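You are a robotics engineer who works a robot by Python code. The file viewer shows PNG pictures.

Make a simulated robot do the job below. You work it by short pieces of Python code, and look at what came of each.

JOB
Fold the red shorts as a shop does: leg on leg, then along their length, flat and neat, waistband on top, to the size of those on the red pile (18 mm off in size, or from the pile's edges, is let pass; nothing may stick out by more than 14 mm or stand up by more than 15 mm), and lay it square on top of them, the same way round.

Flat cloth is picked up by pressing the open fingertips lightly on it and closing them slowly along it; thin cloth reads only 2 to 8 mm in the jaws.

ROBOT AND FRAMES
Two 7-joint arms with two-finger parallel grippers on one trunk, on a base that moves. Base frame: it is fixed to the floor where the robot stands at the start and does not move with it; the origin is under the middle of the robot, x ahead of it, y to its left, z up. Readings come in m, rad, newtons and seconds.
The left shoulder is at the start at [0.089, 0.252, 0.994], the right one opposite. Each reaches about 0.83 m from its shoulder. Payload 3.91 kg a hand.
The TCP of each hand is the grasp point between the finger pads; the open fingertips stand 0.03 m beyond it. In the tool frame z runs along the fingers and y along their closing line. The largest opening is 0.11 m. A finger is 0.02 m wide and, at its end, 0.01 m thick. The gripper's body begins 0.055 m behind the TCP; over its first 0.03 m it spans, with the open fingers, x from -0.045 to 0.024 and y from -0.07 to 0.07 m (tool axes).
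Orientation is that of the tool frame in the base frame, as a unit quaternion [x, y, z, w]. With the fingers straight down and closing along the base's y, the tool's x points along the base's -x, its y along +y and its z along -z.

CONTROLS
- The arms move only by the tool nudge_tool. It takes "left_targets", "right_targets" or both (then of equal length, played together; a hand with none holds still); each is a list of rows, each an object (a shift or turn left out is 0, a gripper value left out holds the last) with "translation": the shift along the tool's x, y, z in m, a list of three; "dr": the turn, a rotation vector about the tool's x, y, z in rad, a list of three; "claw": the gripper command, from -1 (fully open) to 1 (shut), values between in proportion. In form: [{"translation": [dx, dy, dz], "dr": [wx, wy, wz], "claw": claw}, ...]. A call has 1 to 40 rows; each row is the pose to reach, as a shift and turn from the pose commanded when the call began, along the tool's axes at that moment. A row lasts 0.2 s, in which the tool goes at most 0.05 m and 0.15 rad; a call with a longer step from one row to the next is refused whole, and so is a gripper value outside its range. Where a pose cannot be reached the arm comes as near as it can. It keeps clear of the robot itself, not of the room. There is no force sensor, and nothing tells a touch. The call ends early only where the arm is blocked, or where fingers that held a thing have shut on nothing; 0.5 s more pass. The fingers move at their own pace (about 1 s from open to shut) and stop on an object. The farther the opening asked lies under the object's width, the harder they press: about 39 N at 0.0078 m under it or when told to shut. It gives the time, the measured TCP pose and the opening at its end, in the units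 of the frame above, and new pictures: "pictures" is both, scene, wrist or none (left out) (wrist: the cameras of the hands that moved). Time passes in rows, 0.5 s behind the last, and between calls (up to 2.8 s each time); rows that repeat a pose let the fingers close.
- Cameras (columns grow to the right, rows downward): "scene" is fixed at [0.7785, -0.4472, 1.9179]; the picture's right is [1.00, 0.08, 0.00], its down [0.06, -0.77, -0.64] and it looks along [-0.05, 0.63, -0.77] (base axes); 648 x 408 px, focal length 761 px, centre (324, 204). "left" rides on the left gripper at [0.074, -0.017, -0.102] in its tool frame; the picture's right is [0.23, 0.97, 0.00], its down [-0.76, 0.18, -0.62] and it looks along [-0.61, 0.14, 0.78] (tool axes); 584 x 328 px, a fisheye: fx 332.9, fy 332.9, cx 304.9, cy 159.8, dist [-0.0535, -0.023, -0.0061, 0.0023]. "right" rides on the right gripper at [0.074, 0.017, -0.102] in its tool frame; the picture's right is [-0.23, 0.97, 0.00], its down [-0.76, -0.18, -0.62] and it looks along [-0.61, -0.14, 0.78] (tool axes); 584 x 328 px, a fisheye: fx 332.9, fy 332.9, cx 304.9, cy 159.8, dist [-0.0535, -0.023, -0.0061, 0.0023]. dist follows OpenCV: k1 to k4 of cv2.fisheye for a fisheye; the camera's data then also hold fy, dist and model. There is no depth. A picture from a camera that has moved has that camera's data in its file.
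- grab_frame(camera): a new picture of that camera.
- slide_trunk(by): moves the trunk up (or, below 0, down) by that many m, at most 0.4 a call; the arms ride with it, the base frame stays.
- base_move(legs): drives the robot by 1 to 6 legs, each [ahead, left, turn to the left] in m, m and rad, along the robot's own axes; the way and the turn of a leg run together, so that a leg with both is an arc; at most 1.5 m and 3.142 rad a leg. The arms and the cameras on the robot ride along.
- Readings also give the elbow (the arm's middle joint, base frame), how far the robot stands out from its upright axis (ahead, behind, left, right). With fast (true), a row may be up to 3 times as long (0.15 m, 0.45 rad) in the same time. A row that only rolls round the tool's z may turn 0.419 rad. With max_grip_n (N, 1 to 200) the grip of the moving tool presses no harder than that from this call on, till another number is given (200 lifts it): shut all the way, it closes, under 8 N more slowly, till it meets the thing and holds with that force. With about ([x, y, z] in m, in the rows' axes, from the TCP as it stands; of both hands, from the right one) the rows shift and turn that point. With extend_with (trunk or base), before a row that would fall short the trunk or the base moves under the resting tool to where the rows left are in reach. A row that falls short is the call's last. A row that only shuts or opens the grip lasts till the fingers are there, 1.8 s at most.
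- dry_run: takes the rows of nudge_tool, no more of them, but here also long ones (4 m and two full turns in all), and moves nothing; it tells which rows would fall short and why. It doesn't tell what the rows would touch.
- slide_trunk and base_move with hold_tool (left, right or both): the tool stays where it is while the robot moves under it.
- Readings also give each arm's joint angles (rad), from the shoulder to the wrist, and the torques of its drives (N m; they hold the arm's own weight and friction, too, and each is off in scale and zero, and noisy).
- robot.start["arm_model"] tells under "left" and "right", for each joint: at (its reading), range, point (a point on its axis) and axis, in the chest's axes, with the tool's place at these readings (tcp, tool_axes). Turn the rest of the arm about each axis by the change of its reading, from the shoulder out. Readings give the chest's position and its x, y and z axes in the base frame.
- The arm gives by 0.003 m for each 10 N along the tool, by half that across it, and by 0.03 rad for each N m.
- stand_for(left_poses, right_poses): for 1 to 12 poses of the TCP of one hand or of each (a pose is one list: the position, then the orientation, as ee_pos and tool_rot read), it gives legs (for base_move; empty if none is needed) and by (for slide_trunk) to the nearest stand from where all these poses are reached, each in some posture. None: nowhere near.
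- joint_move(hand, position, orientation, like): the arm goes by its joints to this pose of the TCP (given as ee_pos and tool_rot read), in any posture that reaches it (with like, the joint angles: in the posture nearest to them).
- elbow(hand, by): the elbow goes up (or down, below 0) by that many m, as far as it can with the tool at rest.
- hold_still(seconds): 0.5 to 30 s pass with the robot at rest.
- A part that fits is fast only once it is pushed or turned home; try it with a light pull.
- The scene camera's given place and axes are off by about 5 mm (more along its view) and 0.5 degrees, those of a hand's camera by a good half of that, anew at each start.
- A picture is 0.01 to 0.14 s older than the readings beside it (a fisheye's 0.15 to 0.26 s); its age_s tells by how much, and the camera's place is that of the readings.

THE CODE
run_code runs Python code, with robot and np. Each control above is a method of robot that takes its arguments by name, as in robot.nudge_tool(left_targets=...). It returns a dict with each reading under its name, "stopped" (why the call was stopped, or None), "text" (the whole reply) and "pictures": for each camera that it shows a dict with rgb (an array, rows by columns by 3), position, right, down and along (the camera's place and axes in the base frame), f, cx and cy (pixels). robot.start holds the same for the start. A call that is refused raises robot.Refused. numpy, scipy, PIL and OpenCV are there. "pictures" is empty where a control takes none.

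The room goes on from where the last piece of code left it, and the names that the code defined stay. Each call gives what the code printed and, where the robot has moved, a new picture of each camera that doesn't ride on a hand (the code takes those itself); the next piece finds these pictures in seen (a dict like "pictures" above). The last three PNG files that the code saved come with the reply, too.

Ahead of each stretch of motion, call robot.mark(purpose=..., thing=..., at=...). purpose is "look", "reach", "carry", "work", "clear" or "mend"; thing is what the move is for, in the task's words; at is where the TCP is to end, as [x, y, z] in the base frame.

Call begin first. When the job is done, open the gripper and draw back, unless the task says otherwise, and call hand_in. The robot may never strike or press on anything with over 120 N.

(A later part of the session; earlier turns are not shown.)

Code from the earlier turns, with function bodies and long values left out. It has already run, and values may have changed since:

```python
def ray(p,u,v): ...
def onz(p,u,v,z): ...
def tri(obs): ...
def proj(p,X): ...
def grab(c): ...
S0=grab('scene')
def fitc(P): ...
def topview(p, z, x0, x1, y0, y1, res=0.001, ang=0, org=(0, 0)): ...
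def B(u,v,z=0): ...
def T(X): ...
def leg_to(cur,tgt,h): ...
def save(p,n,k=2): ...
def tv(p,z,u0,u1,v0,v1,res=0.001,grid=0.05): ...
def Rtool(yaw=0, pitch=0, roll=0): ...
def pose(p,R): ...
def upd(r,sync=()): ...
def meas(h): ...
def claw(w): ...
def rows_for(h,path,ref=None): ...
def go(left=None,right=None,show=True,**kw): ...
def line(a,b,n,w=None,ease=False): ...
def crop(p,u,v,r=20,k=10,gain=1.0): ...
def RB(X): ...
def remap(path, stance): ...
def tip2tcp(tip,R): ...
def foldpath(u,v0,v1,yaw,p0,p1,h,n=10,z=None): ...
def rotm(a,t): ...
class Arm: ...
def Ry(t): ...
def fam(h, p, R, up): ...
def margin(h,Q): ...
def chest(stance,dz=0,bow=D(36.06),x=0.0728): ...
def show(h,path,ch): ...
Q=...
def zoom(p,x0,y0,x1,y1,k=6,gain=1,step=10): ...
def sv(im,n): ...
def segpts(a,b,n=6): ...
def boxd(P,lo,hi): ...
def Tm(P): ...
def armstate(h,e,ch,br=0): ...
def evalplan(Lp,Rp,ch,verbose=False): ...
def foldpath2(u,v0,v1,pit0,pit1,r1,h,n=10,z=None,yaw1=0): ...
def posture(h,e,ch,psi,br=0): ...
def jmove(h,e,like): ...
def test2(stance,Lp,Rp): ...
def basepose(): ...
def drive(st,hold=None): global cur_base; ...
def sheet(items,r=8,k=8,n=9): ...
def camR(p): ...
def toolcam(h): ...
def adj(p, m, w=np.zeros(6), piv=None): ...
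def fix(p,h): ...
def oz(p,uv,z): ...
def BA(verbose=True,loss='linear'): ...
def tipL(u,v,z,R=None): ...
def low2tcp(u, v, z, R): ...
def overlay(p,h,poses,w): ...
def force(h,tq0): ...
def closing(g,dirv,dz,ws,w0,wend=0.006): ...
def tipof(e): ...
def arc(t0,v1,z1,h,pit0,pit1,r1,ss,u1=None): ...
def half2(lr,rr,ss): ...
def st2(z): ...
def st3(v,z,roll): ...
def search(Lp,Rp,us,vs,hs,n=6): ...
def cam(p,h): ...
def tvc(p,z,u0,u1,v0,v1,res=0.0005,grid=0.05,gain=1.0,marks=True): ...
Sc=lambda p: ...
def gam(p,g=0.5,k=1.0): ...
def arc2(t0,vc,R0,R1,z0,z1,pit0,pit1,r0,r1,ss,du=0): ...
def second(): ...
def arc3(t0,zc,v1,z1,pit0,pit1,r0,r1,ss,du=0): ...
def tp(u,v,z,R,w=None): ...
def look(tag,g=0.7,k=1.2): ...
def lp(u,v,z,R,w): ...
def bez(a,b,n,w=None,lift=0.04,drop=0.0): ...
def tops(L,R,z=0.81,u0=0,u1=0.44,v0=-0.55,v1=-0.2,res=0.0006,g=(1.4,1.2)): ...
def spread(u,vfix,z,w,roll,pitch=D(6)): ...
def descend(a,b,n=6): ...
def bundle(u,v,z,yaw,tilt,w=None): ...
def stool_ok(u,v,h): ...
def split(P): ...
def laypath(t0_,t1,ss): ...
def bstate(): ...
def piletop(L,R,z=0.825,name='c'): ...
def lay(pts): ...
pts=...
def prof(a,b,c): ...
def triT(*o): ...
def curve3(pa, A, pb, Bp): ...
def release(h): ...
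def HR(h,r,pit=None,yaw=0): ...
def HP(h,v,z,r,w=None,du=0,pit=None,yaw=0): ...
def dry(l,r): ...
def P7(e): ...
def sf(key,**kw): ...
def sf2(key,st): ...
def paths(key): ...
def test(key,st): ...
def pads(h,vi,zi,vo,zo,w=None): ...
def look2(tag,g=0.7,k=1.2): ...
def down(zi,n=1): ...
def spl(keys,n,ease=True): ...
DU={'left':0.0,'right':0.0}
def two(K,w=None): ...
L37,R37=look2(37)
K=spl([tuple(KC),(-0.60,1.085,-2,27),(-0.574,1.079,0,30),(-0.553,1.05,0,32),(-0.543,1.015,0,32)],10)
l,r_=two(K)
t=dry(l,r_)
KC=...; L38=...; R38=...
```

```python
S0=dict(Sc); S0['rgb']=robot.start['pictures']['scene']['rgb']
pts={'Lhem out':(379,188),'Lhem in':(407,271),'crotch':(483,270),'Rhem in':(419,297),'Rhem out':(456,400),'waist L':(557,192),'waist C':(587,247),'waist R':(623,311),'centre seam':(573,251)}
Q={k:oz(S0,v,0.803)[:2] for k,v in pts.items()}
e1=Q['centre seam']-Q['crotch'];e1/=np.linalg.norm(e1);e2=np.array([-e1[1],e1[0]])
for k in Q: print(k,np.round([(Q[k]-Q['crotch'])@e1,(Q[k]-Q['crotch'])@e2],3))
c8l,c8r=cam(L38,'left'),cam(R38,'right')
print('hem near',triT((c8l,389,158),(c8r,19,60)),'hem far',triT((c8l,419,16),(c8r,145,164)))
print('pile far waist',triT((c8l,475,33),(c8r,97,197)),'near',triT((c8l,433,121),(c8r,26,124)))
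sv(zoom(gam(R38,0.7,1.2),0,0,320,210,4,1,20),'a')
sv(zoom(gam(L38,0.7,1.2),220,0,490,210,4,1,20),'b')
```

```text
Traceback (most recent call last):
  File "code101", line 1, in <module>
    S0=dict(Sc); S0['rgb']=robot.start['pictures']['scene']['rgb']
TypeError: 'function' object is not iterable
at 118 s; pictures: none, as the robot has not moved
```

```python
S0=Sc(robot.start['pictures']['scene'])
pts={'Lhem out':(379,188),'Lhem in':(407,271),'crotch':(483,270),'Rhem in':(419,297),'Rhem out':(456,400),'waist L':(557,192),'waist C':(587,247),'waist R':(623,311),'centre seam':(573,251)}
Q={k:oz(S0,v,0.803)[:2] for k,v in pts.items()}
e1=Q['centre seam']-Q['crotch'];e1/=np.linalg.norm(e1);e2=np.array([-e1[1],e1[0]])
for k in Q: print(k,np.round([(Q[k]-Q['crotch'])@e1,(Q[k]-Q['crotch'])@e2],3))
c8l,c8r=cam(L38,'left'),cam(R38,'right')
print('hem near',triT((c8l,389,158),(c8r,19,60)),'hem far',triT((c8l,419,16),(c8r,145,164)))
print('pile far waist',triT((c8l,475,33),(c8r,97,197)),'near',triT((c8l,433,121),(c8r,26,124)))
sv(zoom(gam(R38,0.7,1.2),0,0,320,210,4,1,20),'a')
sv(zoom(gam(L38,0.7,1.2),220,0,490,210,4,1,20),'b')
```

```text
Lhem out [-0.124  0.225]
Lhem in [-0.131  0.03 ]
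crotch [0. 0.]
Rhem in [-0.127 -0.026]
Rhem out [-0.131 -0.219]
waist L [0.203 0.135]
waist C [0.201 0.002]
waist R [ 0.2   -0.135]
centre seam [0.172 0.   ]
hem near (array([ 0.0205, -0.6891,  0.8436]), array([0.0023, 0.0023])) hem far (array([ 0.1995, -0.6545,  0.84  ]), array([0.0014, 0.0014]))
pile far waist (array([ 0.2036, -0.7291,  0.8268]), array([0.002, 0.002])) near (array([ 0.0777, -0.7304,  0.8257]), array([0.0025, 0.0025]))
at 118 s; pictures: a.png, b.png
```

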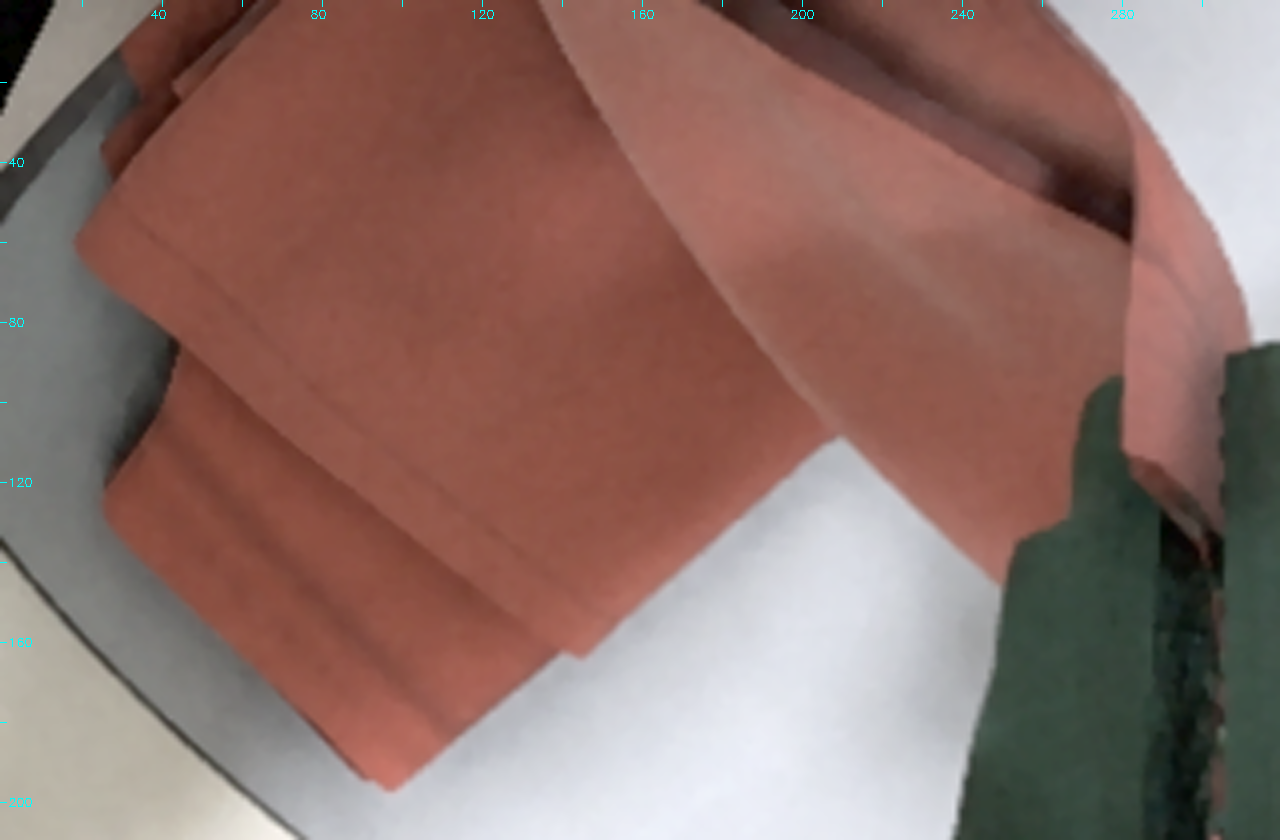

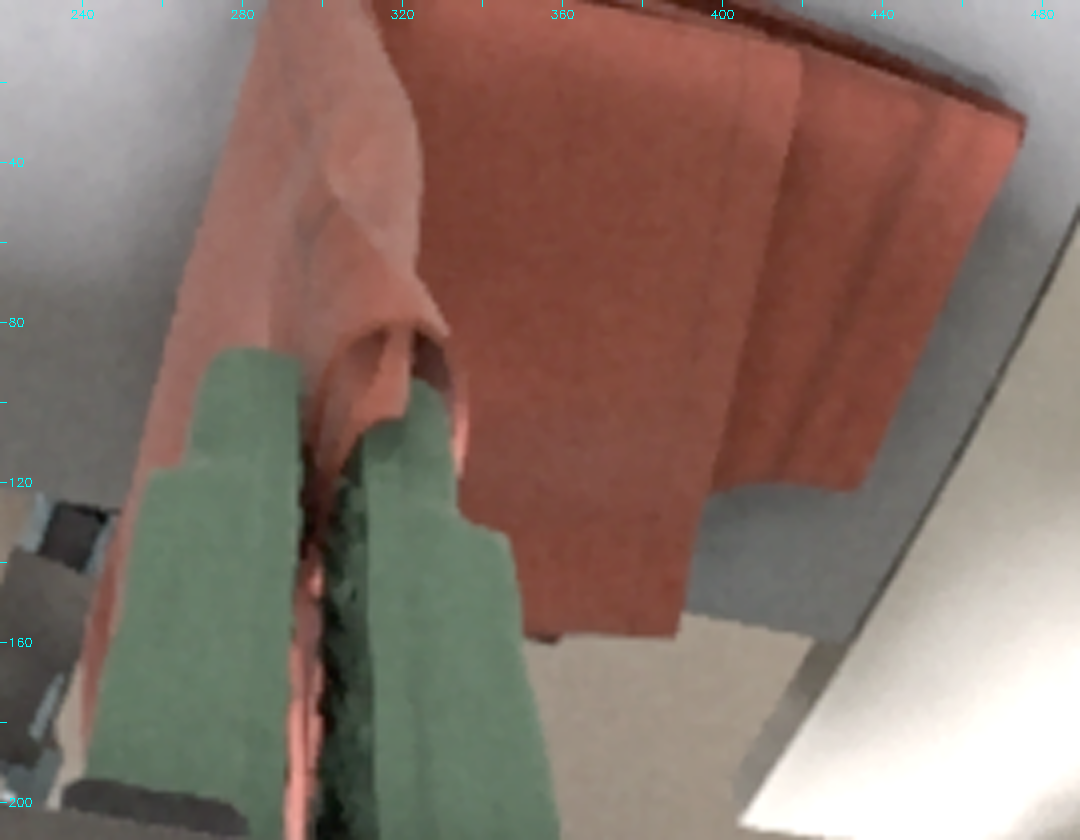

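```python
def two(K,w=None):
    # columns: v,z,left roll,right roll,right higher by,right further +v by
    return ([HP('left',k[0]-k[5]/2,k[1]-k[4]/2,k[2],w,DU['left']) for k in K],[HP('right',k[0]+k[5]/2,k[1]+k[4]/2,k[3],w,DU['right']) for k in K])
KC=np.array([KC[0]+0.002,KC[1],KC[2],KC[3],0,0.004])
K=np.vstack([spl([tuple(KC),(-0.575,1.075,-2,30,0.003,0.004),(-0.63,1.128,-6,26,0.008,0.004),(-0.70,1.148,-10,23,0.01,0.004),(-0.765,1.135,-14,22,0.01,0.004),(-0.782,1.118,-15,22,0.01,0.004)],13),
             spl([(-0.782,1.118,-15,22,0.01,0.004),(-0.768,1.103,-14,22,0.01,0.004),(-0.70,1.096,-8,23,0.01,0.004),(-0.635,1.086,-3,25,0.01,0.004),(-0.597,1.078,-1,28,0.01,0.004),(-0.578,1.052,0,31,0.008,0.004),(-0.562,1.02,0,32,0.006,0.004)],16)])
l,r_=two(K)
t=dry(l,r_);print(t); print(np.round(K,3))
```

```text
every row is in reach
[[ -0.546   1.026  -0.247  31.753   0.      0.004]
 [ -0.554   1.042  -0.692  31.308   0.001   0.004]
 [ -0.565   1.061  -1.386  30.614   0.002   0.004]
 [ -0.58    1.082  -2.362  29.631   0.004   0.004]
 [ -0.6     1.105  -3.844  28.084   0.006   0.004]
 [ -0.624   1.125  -5.617  26.34    0.008   0.004]
 [ -0.652   1.138  -7.334  24.818   0.009   0.004]
 [ -0.683   1.146  -9.044  23.488   0.01    0.004]
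 [ -0.712   1.147 -10.748  22.729   0.01    0.004]
 [ -0.739   1.143 -12.426  22.23    0.01    0.004]
 [ -0.76    1.137 -13.722  22.01    0.01    0.004]
 [ -0.774   1.128 -14.527  22.      0.01    0.004]
 [ -0.782   1.118 -15.     22.      0.01    0.004]
 [ -0.777   1.111 -14.656  22.      0.01    0.004]
 [ -0.769   1.103 -14.087  22.      0.01    0.004]
 [ -0.757   1.101 -13.141  22.05    0.01    0.004]
 [ -0.742   1.099 -11.718  22.241   0.01    0.004]
 [ -0.722   1.098  -9.938  22.569   0.01    0.004]
 [ -0.701   1.096  -8.102  22.975   0.01    0.004]
 [ -0.68    1.093  -6.36   23.443   0.01    0.004]
 [ -0.659   1.09   -4.637  24.069   0.01    0.004]
 [ -0.637   1.086  -3.127  24.907   0.01    0.004]
 [ -0.615   1.083  -1.906  26.289   0.01    0.004]
 [ -0.597   1.078  -0.983  28.038   0.01    0.004]
 [ -0.585   1.064  -0.248  29.957   0.009   0.004]
 [ -0.577   1.049   0.     31.127   0.008   0.004]
 [ -0.57    1.037   0.     31.657   0.007   0.004]
 [ -0.565   1.027   0.     31.932   0.006   0.004]
 [ -0.562   1.02    0.     32.      0.006   0.004]]
at 118 s; pictures: scene
```

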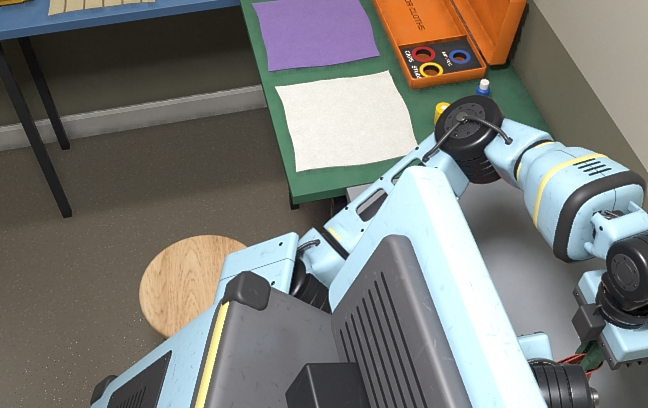

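```python
K=np.vstack([K[:13],spl([(-0.782,1.118,-15,22,0.01,0.004),(-0.768,1.103,-14,22,0.01,0.004),(-0.70,1.096,-8,23,0.01,0.004),(-0.635,1.086,-3,25,0.01,0.004),(-0.604,1.077,-1,28,0.01,0.004),(-0.582,1.05,0,31,0.01,0.004),(-0.562,1.018,0,32,0.01,0.004)],16)])
l,r_=two(K)
robot.mark(purpose='mend',thing='red shorts: lay the legs square on the red pile',at=[float(x) for x in l[-1][0]])
r=go(l,r_); KC=K[-1]
L39,R39=look2(39)
piletop(L39,R39,0.838,'c')
```

```text
left cmd [ 0.1821 -0.565   1.0402] err mm [-0.1 -1.2  1.2] rot err [-0.002  0.003  0.001] w 0.0051 tq [15.44, -2.21, 7.76, -3.77, -0.21, -0.09, 0.0]
right cmd [ 0.0829 -0.5744  1.0496] err mm [-1.  -1.  -0.5] rot err [-0.004  0.002 -0.001] w 0.0043 tq [14.95, 3.38, 7.58, 0.67, -0.05, 0.84, -0.06]
at 124 s; pictures: scene, a.png, c.png
```

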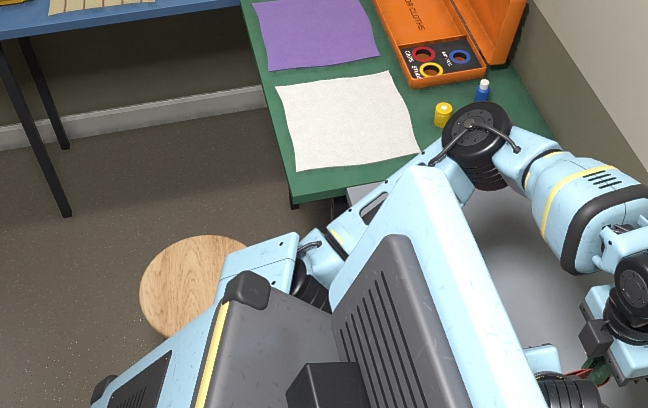

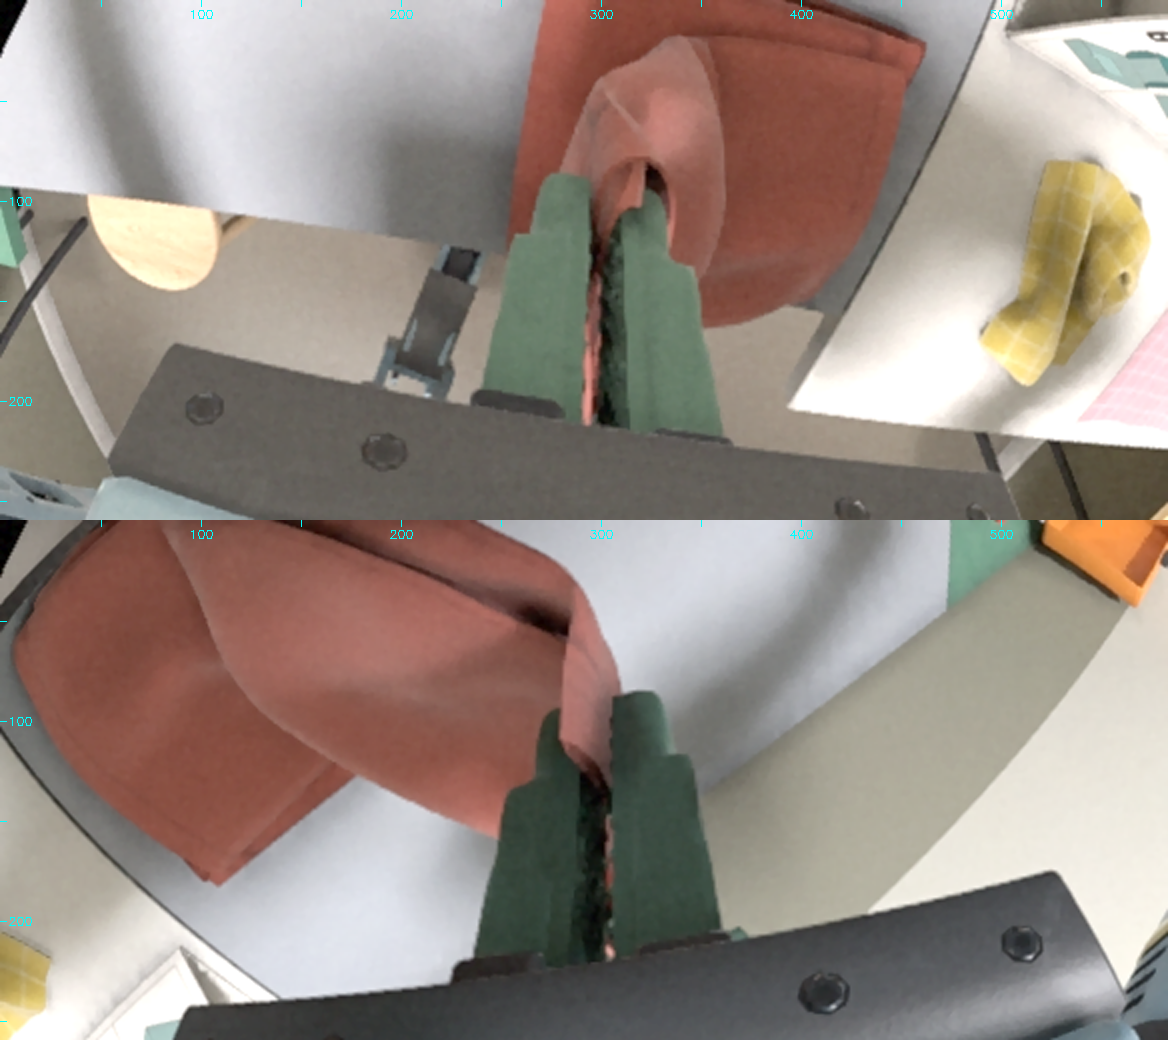

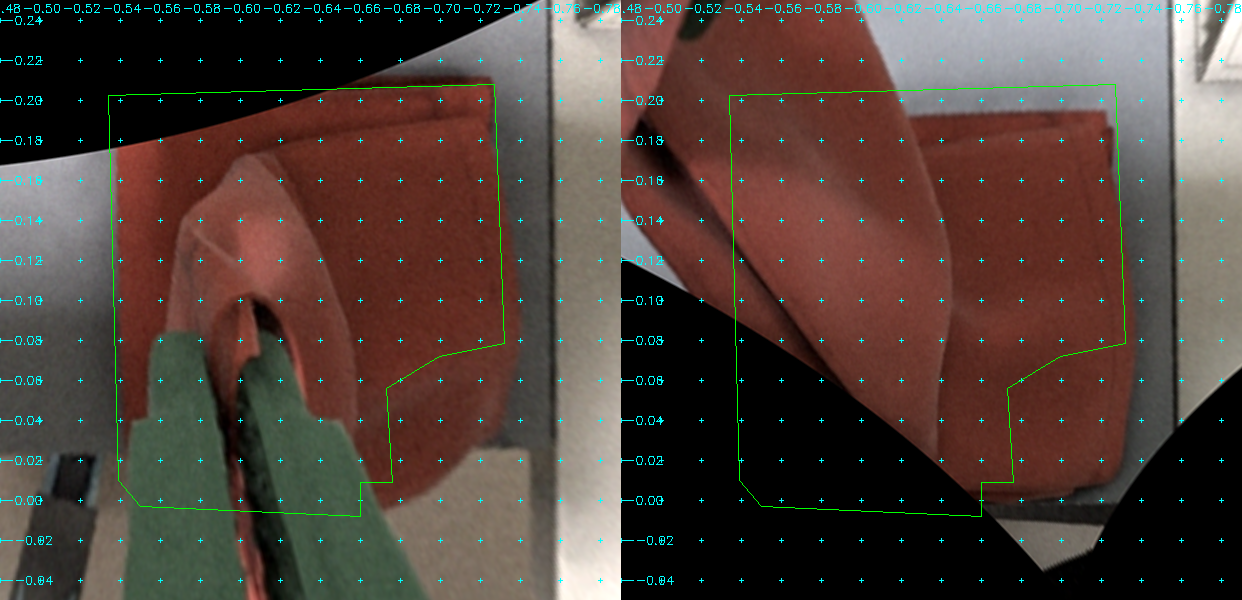

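```python
K=spl([tuple(KC),(-0.547,1.018,0,33,0.01,0.007),(-0.532,1.017,0,34,0.01,0.01)],4)
l,r_=two(K)
t=dry(l,r_);print(t)
if t.startswith('every'):
    robot.mark(purpose='mend',thing='red shorts: draw the hems to their place on the red pile',at=[float(x) for x in l[-1][0]])
    r=go(l,r_); KC=K[-1]
    L40,R40=look2(40)
    piletop(L40,R40,0.838,'c')
```

```text
every row is in reach
left cmd [ 0.1821 -0.538   1.0392] err mm [-0.1 -1.5  0.9] rot err [-0.002  0.003  0.001] w 0.0051 tq [15.63, -3.12, 7.82, -3.3, -0.07, 0.0, 0.02]
right cmd [ 0.0829 -0.5423  1.048 ] err mm [-0.3 -0.6 -0.8] rot err [-0.    -0.006 -0.002] w 0.0043 tq [14.73, 3.3, 7.37, 0.22, -0.16, 1.0, 0.03]
at 126 s; pictures: scene, a.png, c.png
```

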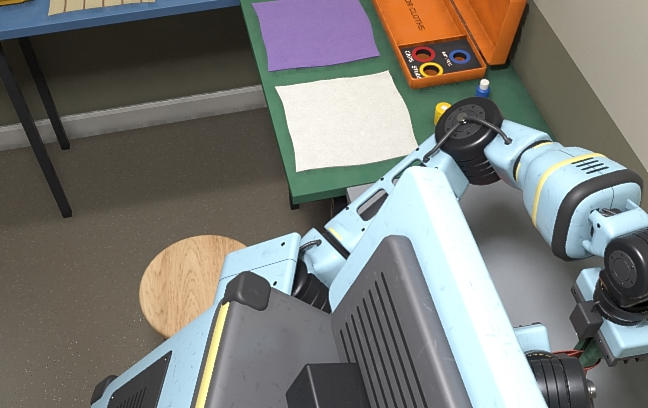

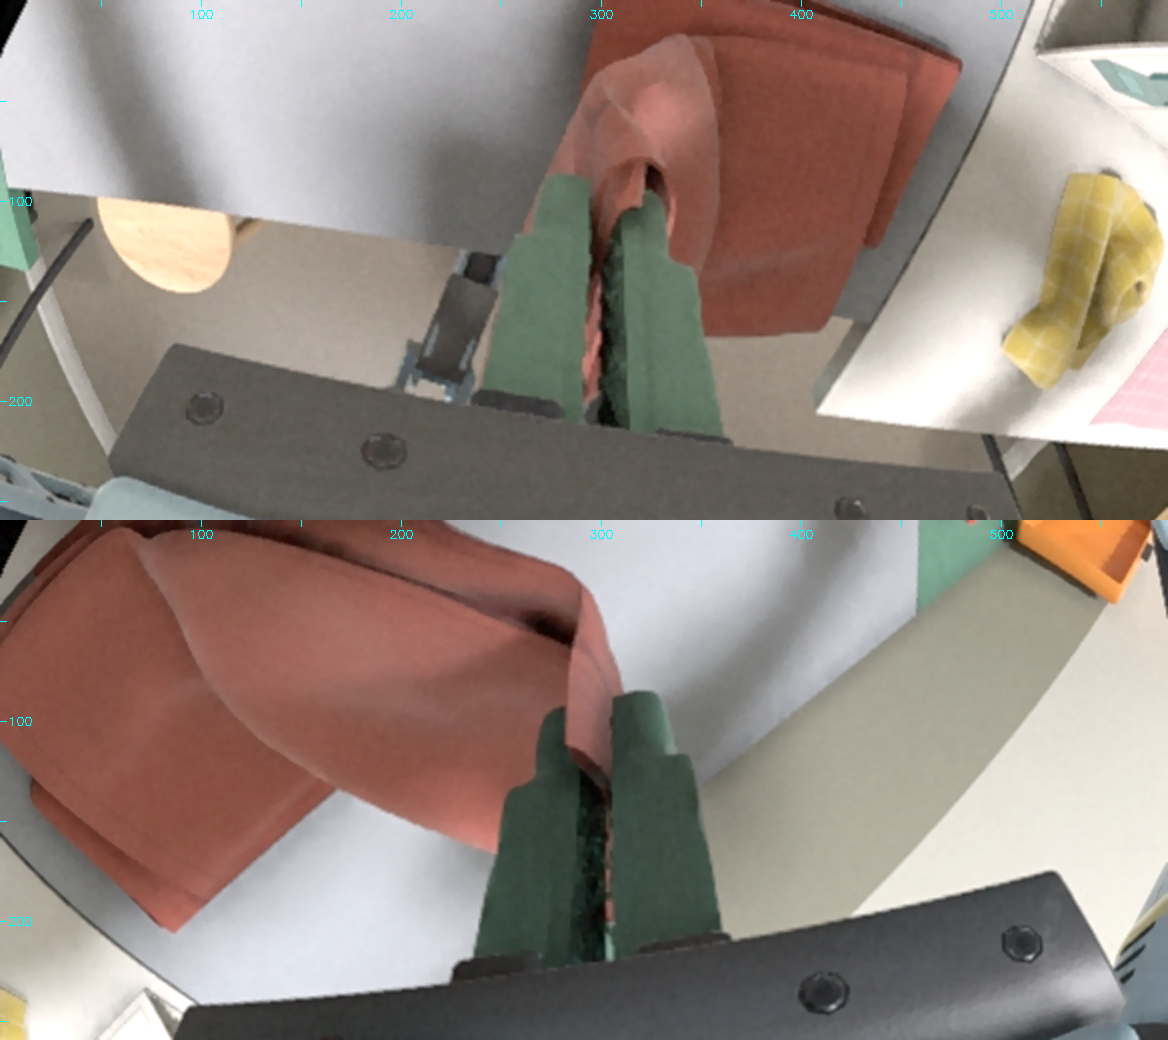

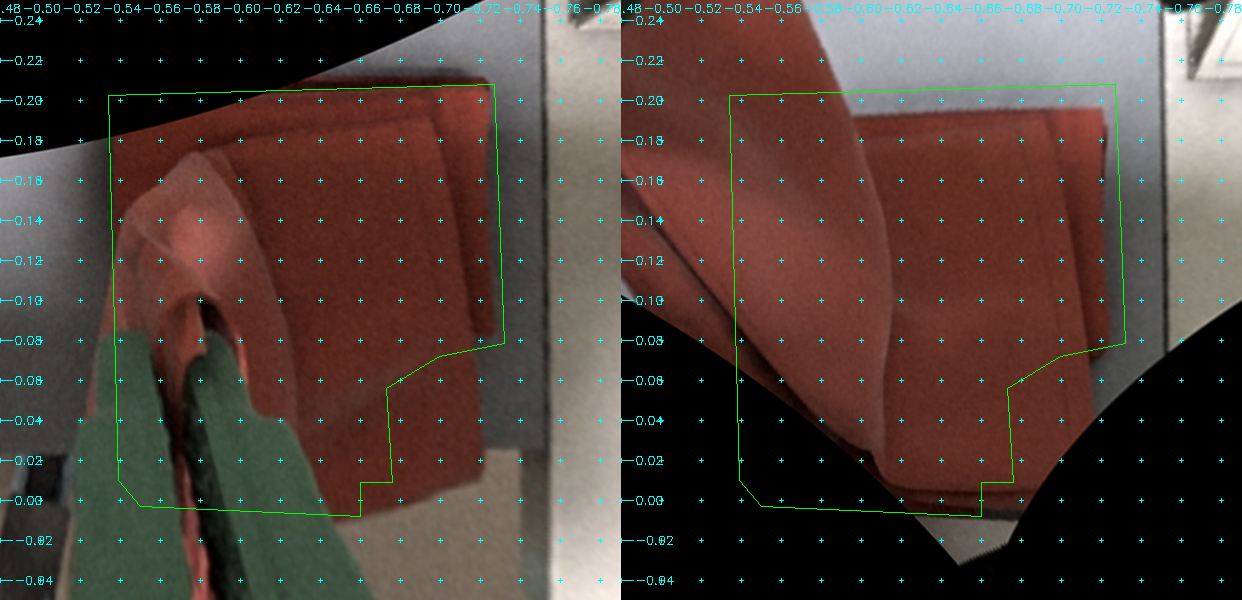

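```python
K=spl([tuple(KC),(-0.523,1.017,0,35,0.01,0.016),(-0.514,1.015,0,36,0.01,0.022),(-0.517,1.0,0,36,0.008,0.018),(-0.532,0.988,0,35,0.006,0.008)],7)
l,r_=two(K)
t=dry(l,r_);print(t);print(np.round(K,3))
if t.startswith('every'):
    robot.mark(purpose='mend',thing='red shorts: draw the hems square on the red pile',at=[float(x) for x in l[-1][0]])
    r=go(l,r_); KC=K[-1]
    L41,R41=look2(41)
    piletop(L41,R41,0.838,'c')
```

```text
every row is in reach
[[-0.527  1.017  0.    34.512  0.01   0.013]
 [-0.519  1.017  0.    35.396  0.01   0.018]
 [-0.514  1.013  0.    36.     0.01   0.022]
 [-0.516  1.002  0.    36.     0.008  0.019]
 [-0.521  0.995  0.    35.819  0.007  0.015]
 [-0.527  0.99   0.    35.359  0.006  0.011]
 [-0.532  0.988  0.    35.     0.006  0.008]]
left cmd [ 0.1821 -0.537   1.0122] err mm [-0.2 -1.3  0.4] rot err [-0.002  0.003  0.001] w 0.0051 tq [15.32, -2.26, 8.05, -2.67, -0.12, 0.09, 0.08]
right cmd [ 0.0829 -0.5437  1.0167] err mm [-0.6 -0.9 -0. ] rot err [0.003 0.003 0.   ] w 0.0043 tq [15.18, 2.51, 7.32, 0.53, -0.1, 0.79, -0.03]
at 128 s; pictures: scene, a.png, c.png
```

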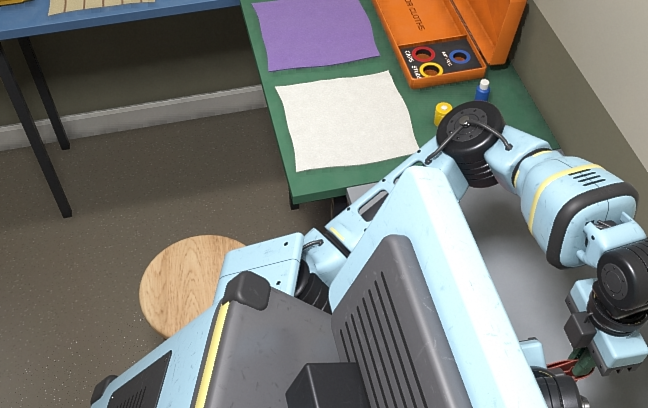

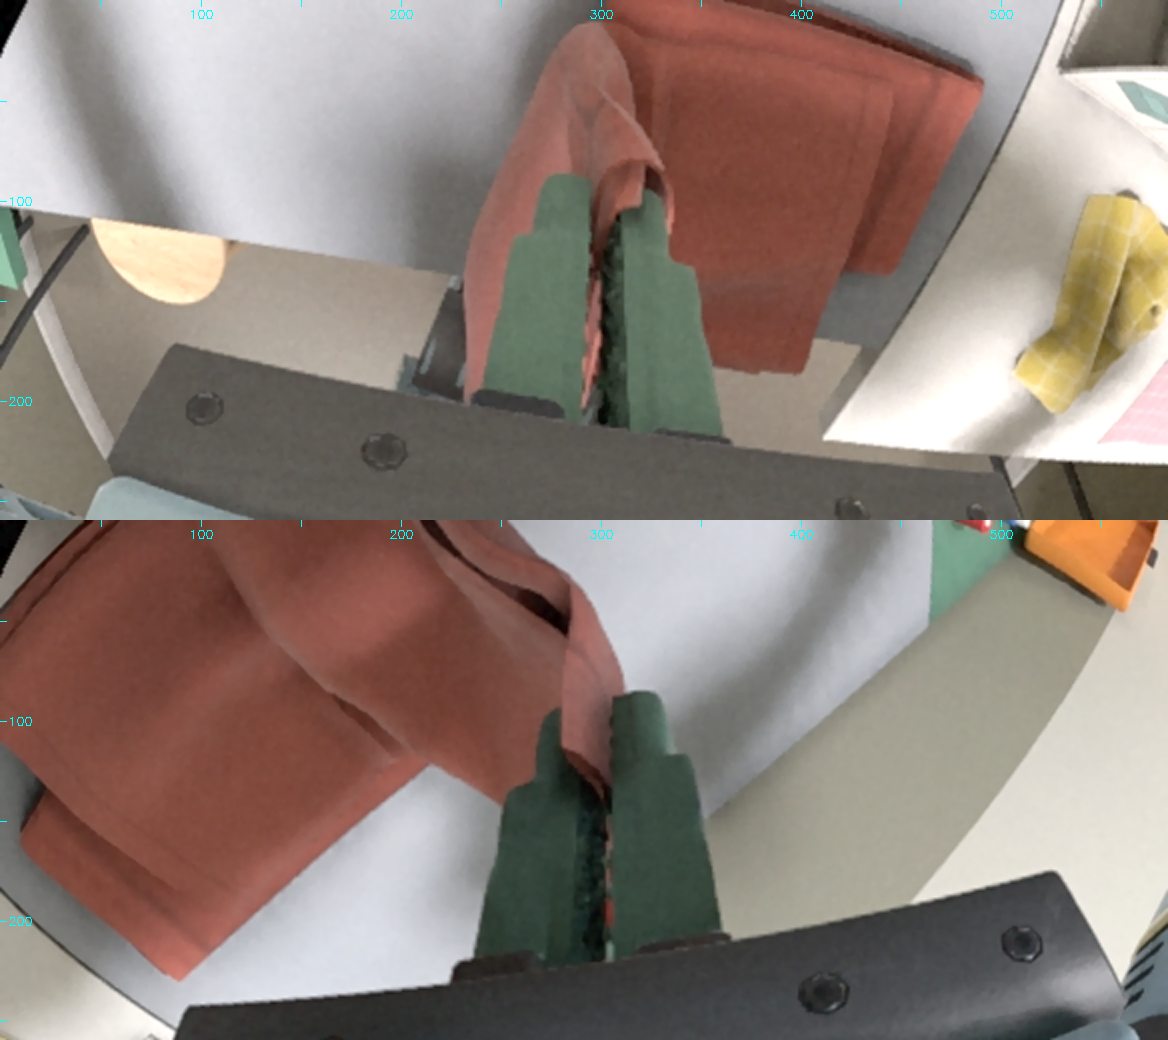

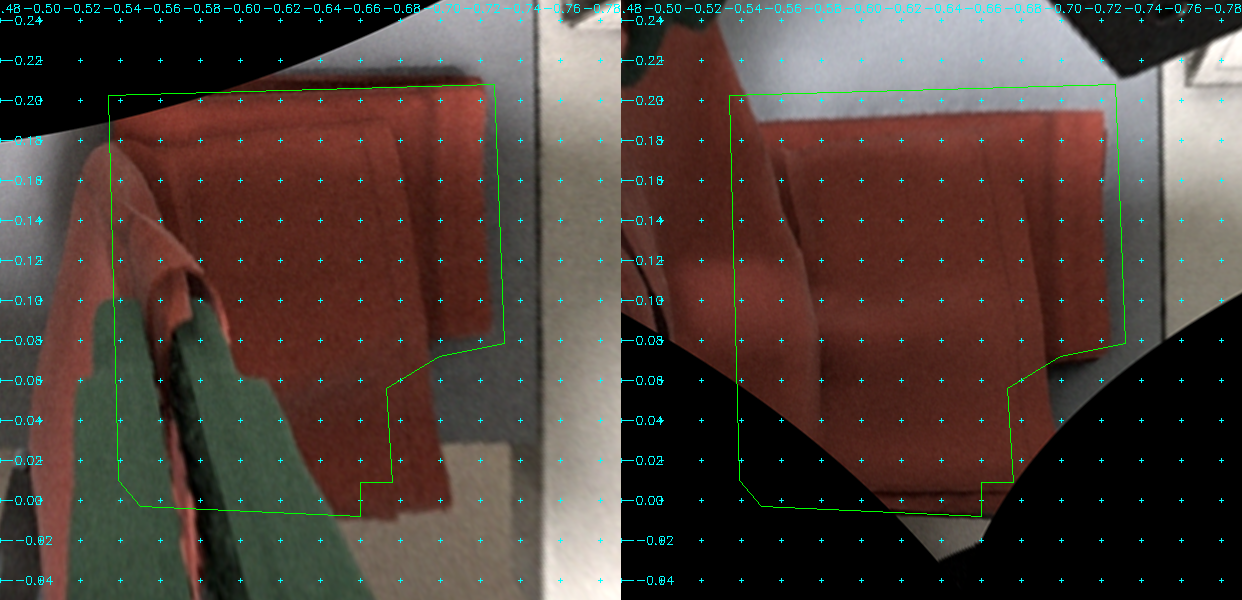

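```python
sv(zoom(gam(R41,0.7,1.25),80,0,320,170,5,1,20),'a')
sv(zoom(gam(L41,0.7,1.25),225,0,410,200,5,1,20),'b')
```

```text
at 128 s; pictures: a.png, b.png
```

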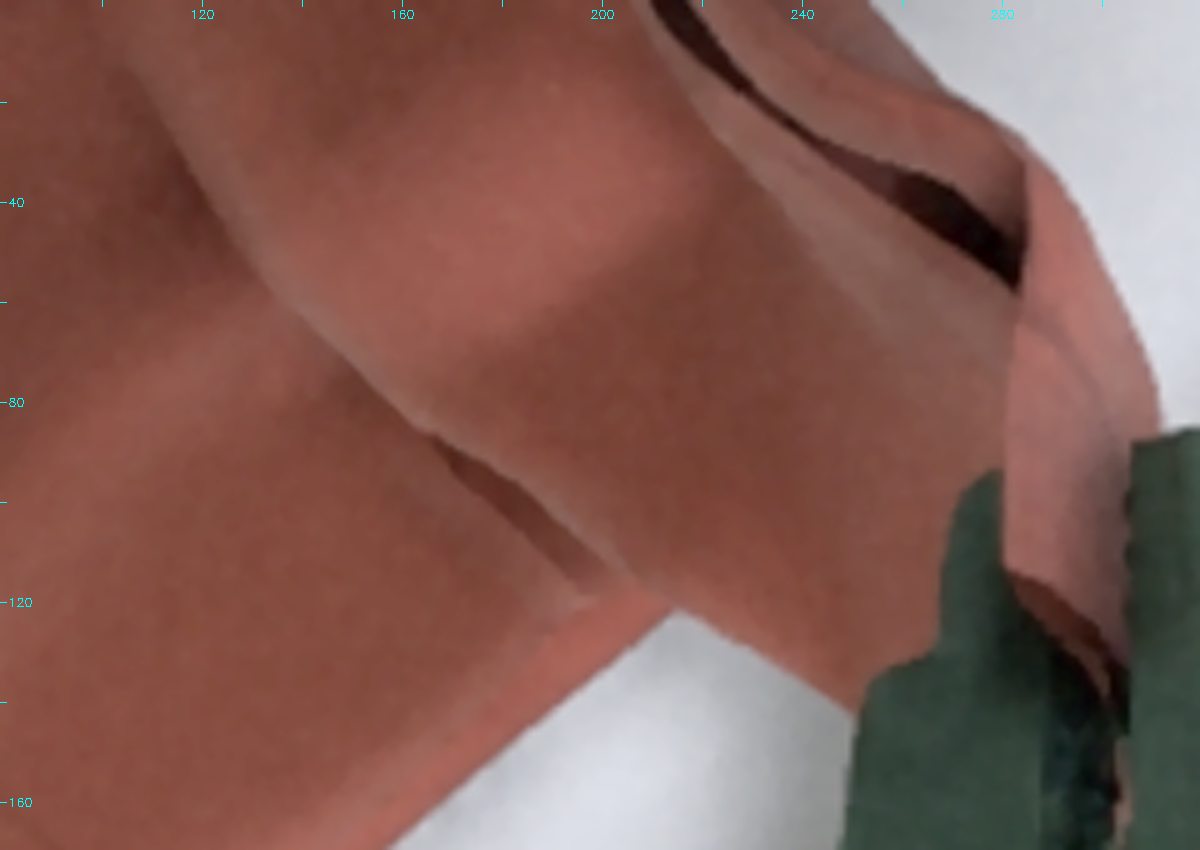

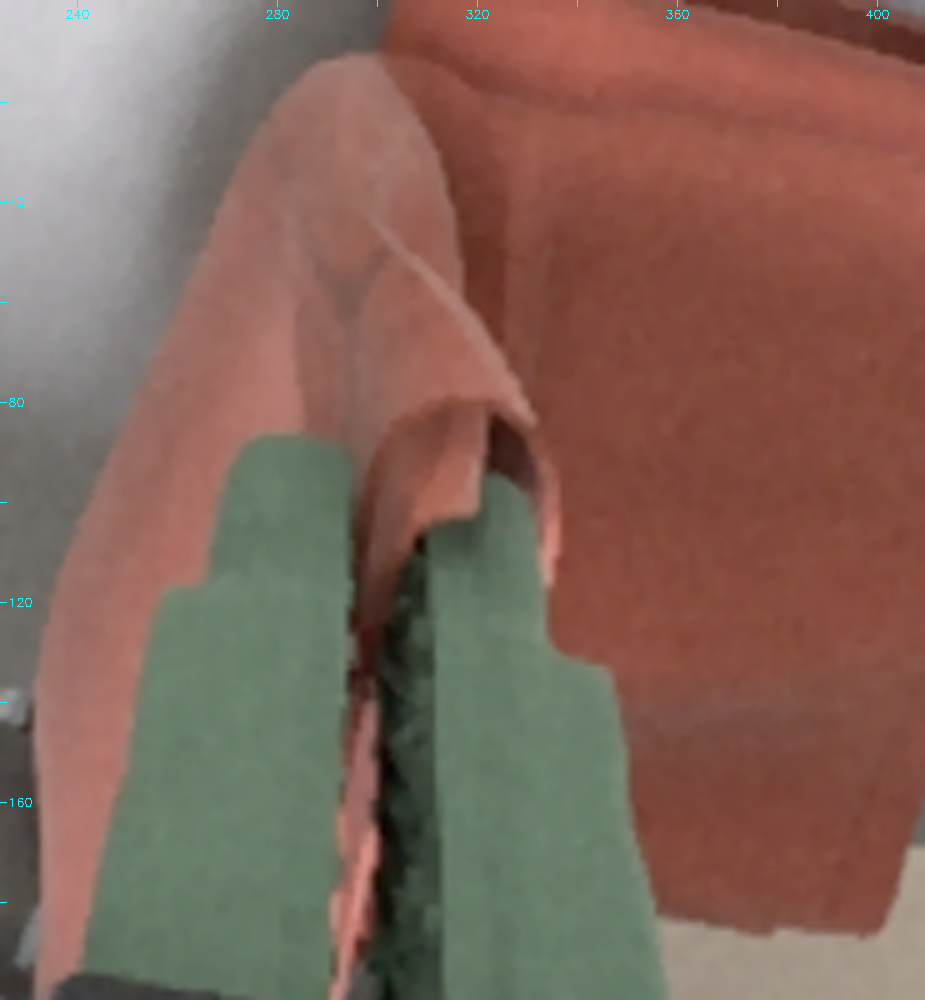

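```python
K=spl([tuple(KC),(-0.58,0.987,2,33,0.005,0.004),(-0.637,0.958,7,30,0.004,0.0),(-0.679,0.908,12,27,0.003,-0.003),(-0.695,0.866,15,25,0.003,-0.005),(-0.696,0.850,15,25,0.004,-0.005)],14)
l,r_=two(K)
t=dry(l,r_);print(t)
if t.startswith('every'):
    robot.mark(purpose='mend',thing='red shorts: fold the waistband over onto the legs',at=[float(x) for x in l[-1][0]])
    r=go(l,r_); KC=K[-1]
    L42,R42=look2(42)
    piletop(L42,R42,0.845,'c')
```

```text
every row is in reach
left cmd [ 0.1821 -0.7022  0.8742] err mm [-0.6 -1.3  0.4] rot err [0.    0.002 0.001] w 0.0051 tq [18.83, 1.08, 7.55, -2.88, -0.13, -0.23, 0.1]
right cmd [ 0.0829 -0.7098  0.8803] err mm [-0.2 -0.5 -0.3] rot err [ 0.003 -0.001  0.002] w 0.0043 tq [14.74, 1.53, 6.85, 2.94, -0.09, 0.7, -0.09]
at 131 s; pictures: scene, a.png, c.png
```

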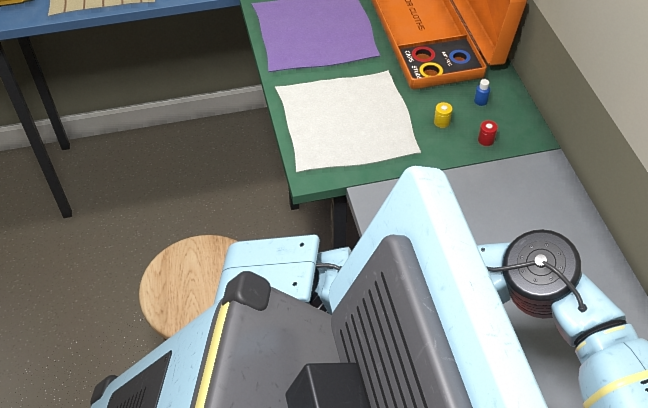

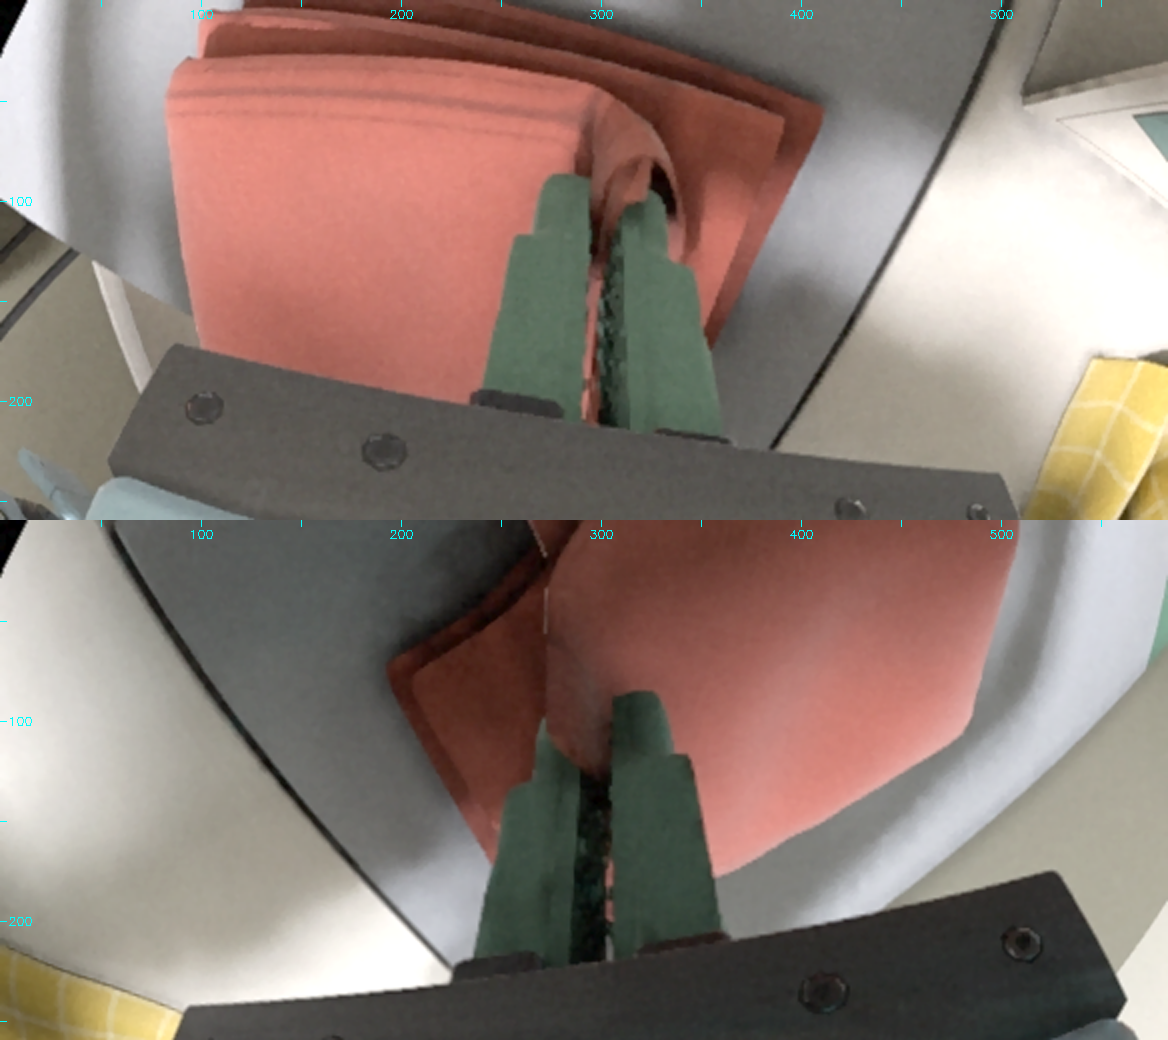

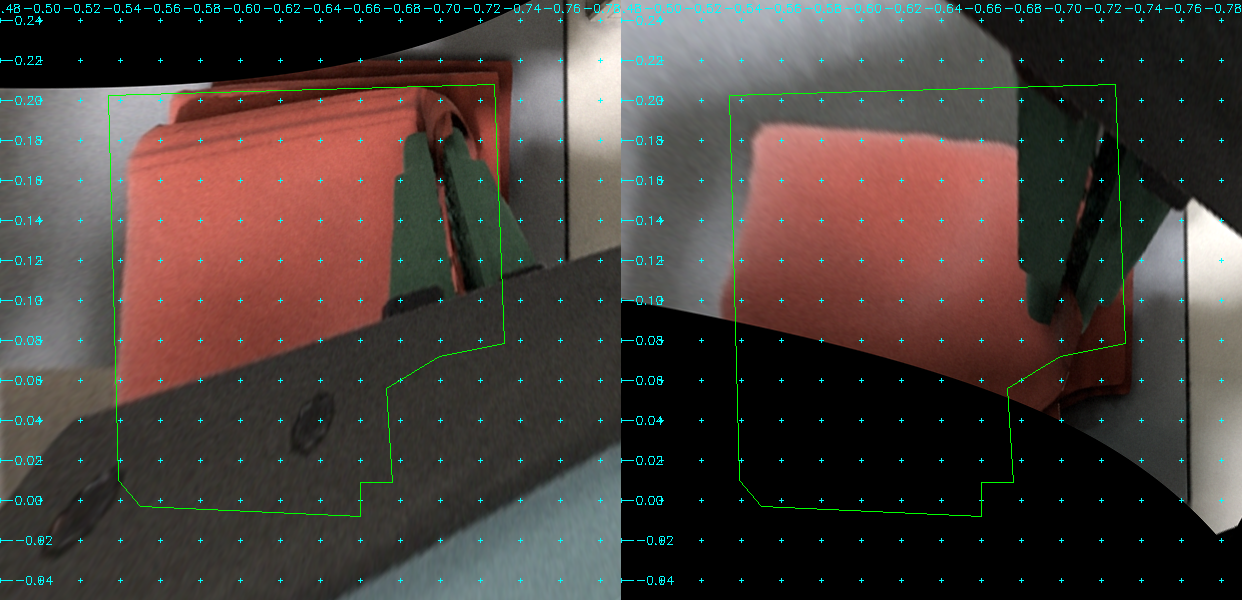

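```python
sv(zoom(gam(L42,0.8,1.1),70,0,200,110,8,1,10),'a')
sv(zoom(gam(R42,0.8,1.1),420,0,540,150,7,1,10),'b')
cL,cR=cam(L42,'left'),cam(R42,'right')
print(T(np.array(cL['position'])),T(np.array(cR['position'])))
print('corner',triT((cL,83,48),(cR,484,101)))
for q in [(83,48),(92,29),(90,110),(99,170)]: print(q,[oz(cL,q,z)[:2].round(3).tolist() for z in (0.835,0.845,0.855)])
for q in [(102,6),(99,25)]: print('pile',q,[oz(cL,q,z)[:2].round(3).tolist() for z in (0.82,0.826,0.83)])
for q in [(484,101),(495,50),(508,5)]: print('R',q,[oz(cR,q,z)[:2].round(3).tolist() for z in (0.835,0.845,0.855)])
```

```text
[ 0.2611 -0.7156  0.975 ] [-0.0064 -0.7293  0.9533]
corner (array([ 0.1755, -0.5538,  0.8502]), array([0.001, 0.001]))
(83, 48) [[0.164, -0.532], [0.171, -0.545], [0.178, -0.558]]
(92, 29) [[0.181, -0.545], [0.187, -0.557], [0.193, -0.569]]
(90, 110) [[0.108, -0.531], [0.119, -0.544], [0.13, -0.557]]
(99, 170) [[0.036, -0.523], [0.052, -0.537], [0.068, -0.551]]
pile (102, 6) [[0.193, -0.54], [0.195, -0.546], [0.197, -0.551]]
pile (99, 25) [[0.177, -0.536], [0.18, -0.543], [0.183, -0.548]]
R (484, 101) [[0.201, -0.53], [0.183, -0.547], [0.166, -0.564]]
R (495, 50) [[0.145, -0.527], [0.132, -0.544], [0.119, -0.561]]
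R (508, 5) [[0.105, -0.513], [0.095, -0.531], [0.086, -0.55]]
at 131 s; pictures: a.png, b.png
```

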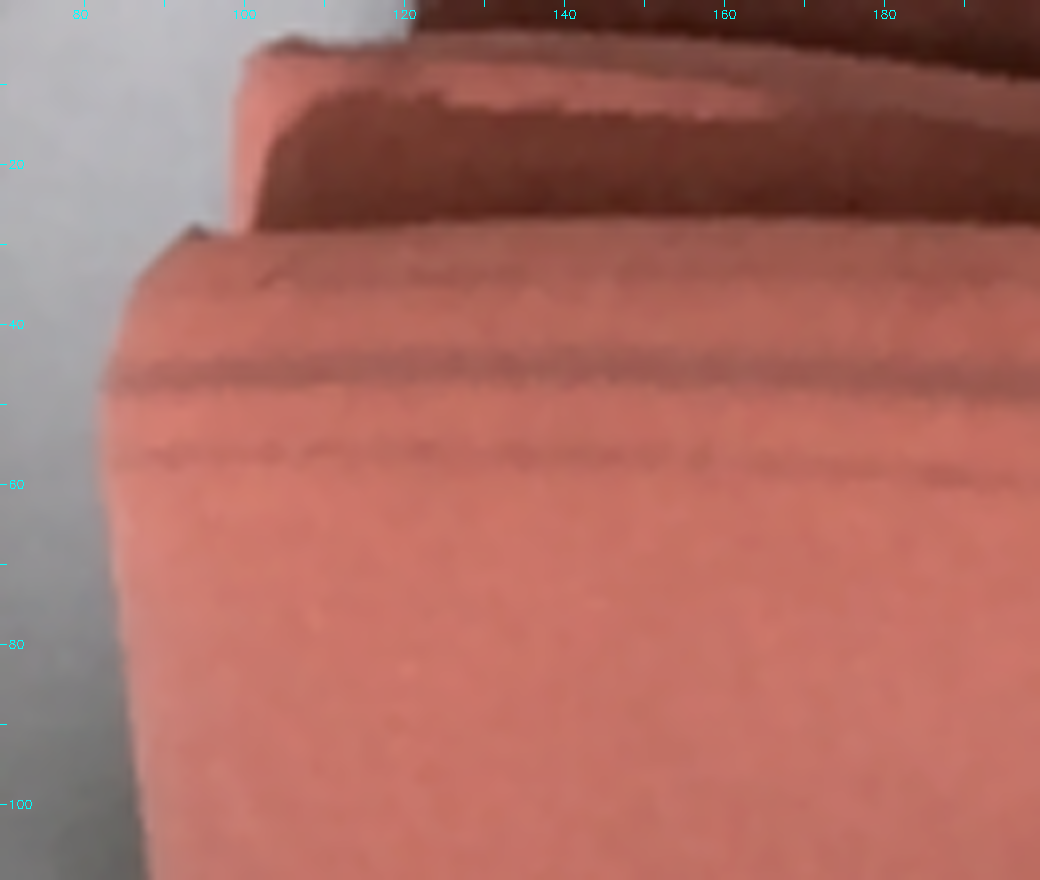

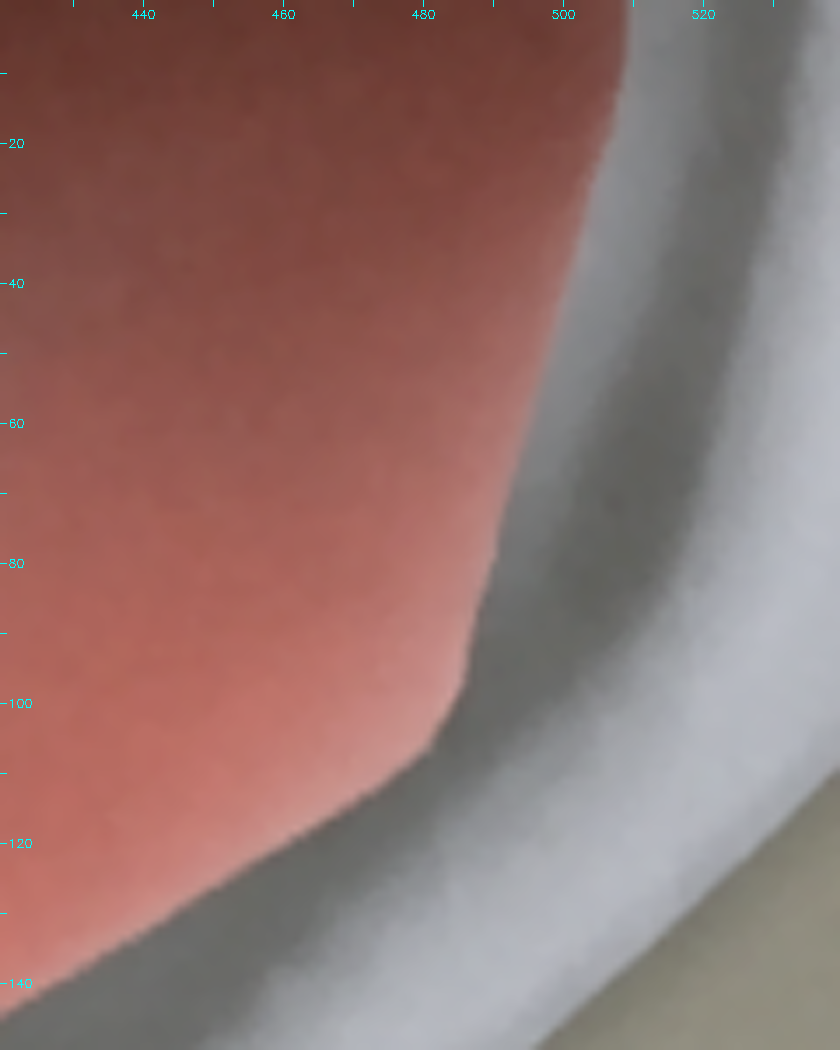

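```python
def two(K,w=None):
    return ([HP('left',k[0]-k[5]/2,k[1]-k[4]/2,k[2],w,k[6]) for k in K],[HP('right',k[0]+k[5]/2,k[1]+k[4]/2,k[3],w,k[6]) for k in K])
KC=np.r_[KC,0.0]
K=spl([tuple(KC),(-0.678,0.905,12,27,0.003,-0.003,0.002),(-0.632,0.96,7,30,0.005,0.002,0.008),(-0.575,1.0,2,33,0.008,0.012,0.02),(-0.535,1.013,0,35,0.01,0.02,0.03),(-0.513,1.015,0,36,0.01,0.024,0.032)],13)
K=np.vstack([K,spl([tuple(K[-1]),(-0.518,1.002,0,36,0.008,0.018,0.024),(-0.534,0.993,0,35,0.006,0.008,0.014)],3)])
l,r_=two(K)
t=dry(l,r_);print(t)
if t.startswith('every'):
    robot.mark(purpose='mend',thing='red shorts: turn the legs square on the red pile',at=[float(x) for x in l[-1][0]])
    r=go(l,r_); KC=K[-1]
    L43,R43=look2(43)
    piletop(L43,R43,0.838,'c')
```

```text
every row is in reach
left cmd [ 0.1961 -0.539   1.0172] err mm [-0.1 -1.2  1. ] rot err [0.002 0.001 0.001] w 0.0051 tq [15.48, -2.21, 7.88, -3.13, 0.01, -0.05, 0.04]
right cmd [ 0.0969 -0.5457  1.0217] err mm [-1.1 -0.3 -0.4] rot err [-0.    -0.004  0.   ] w 0.0043 tq [15.35, 2.31, 7.2, 0.65, -0.1, 0.81, 0.02]
at 135 s; pictures: scene, a.png, c.png
```

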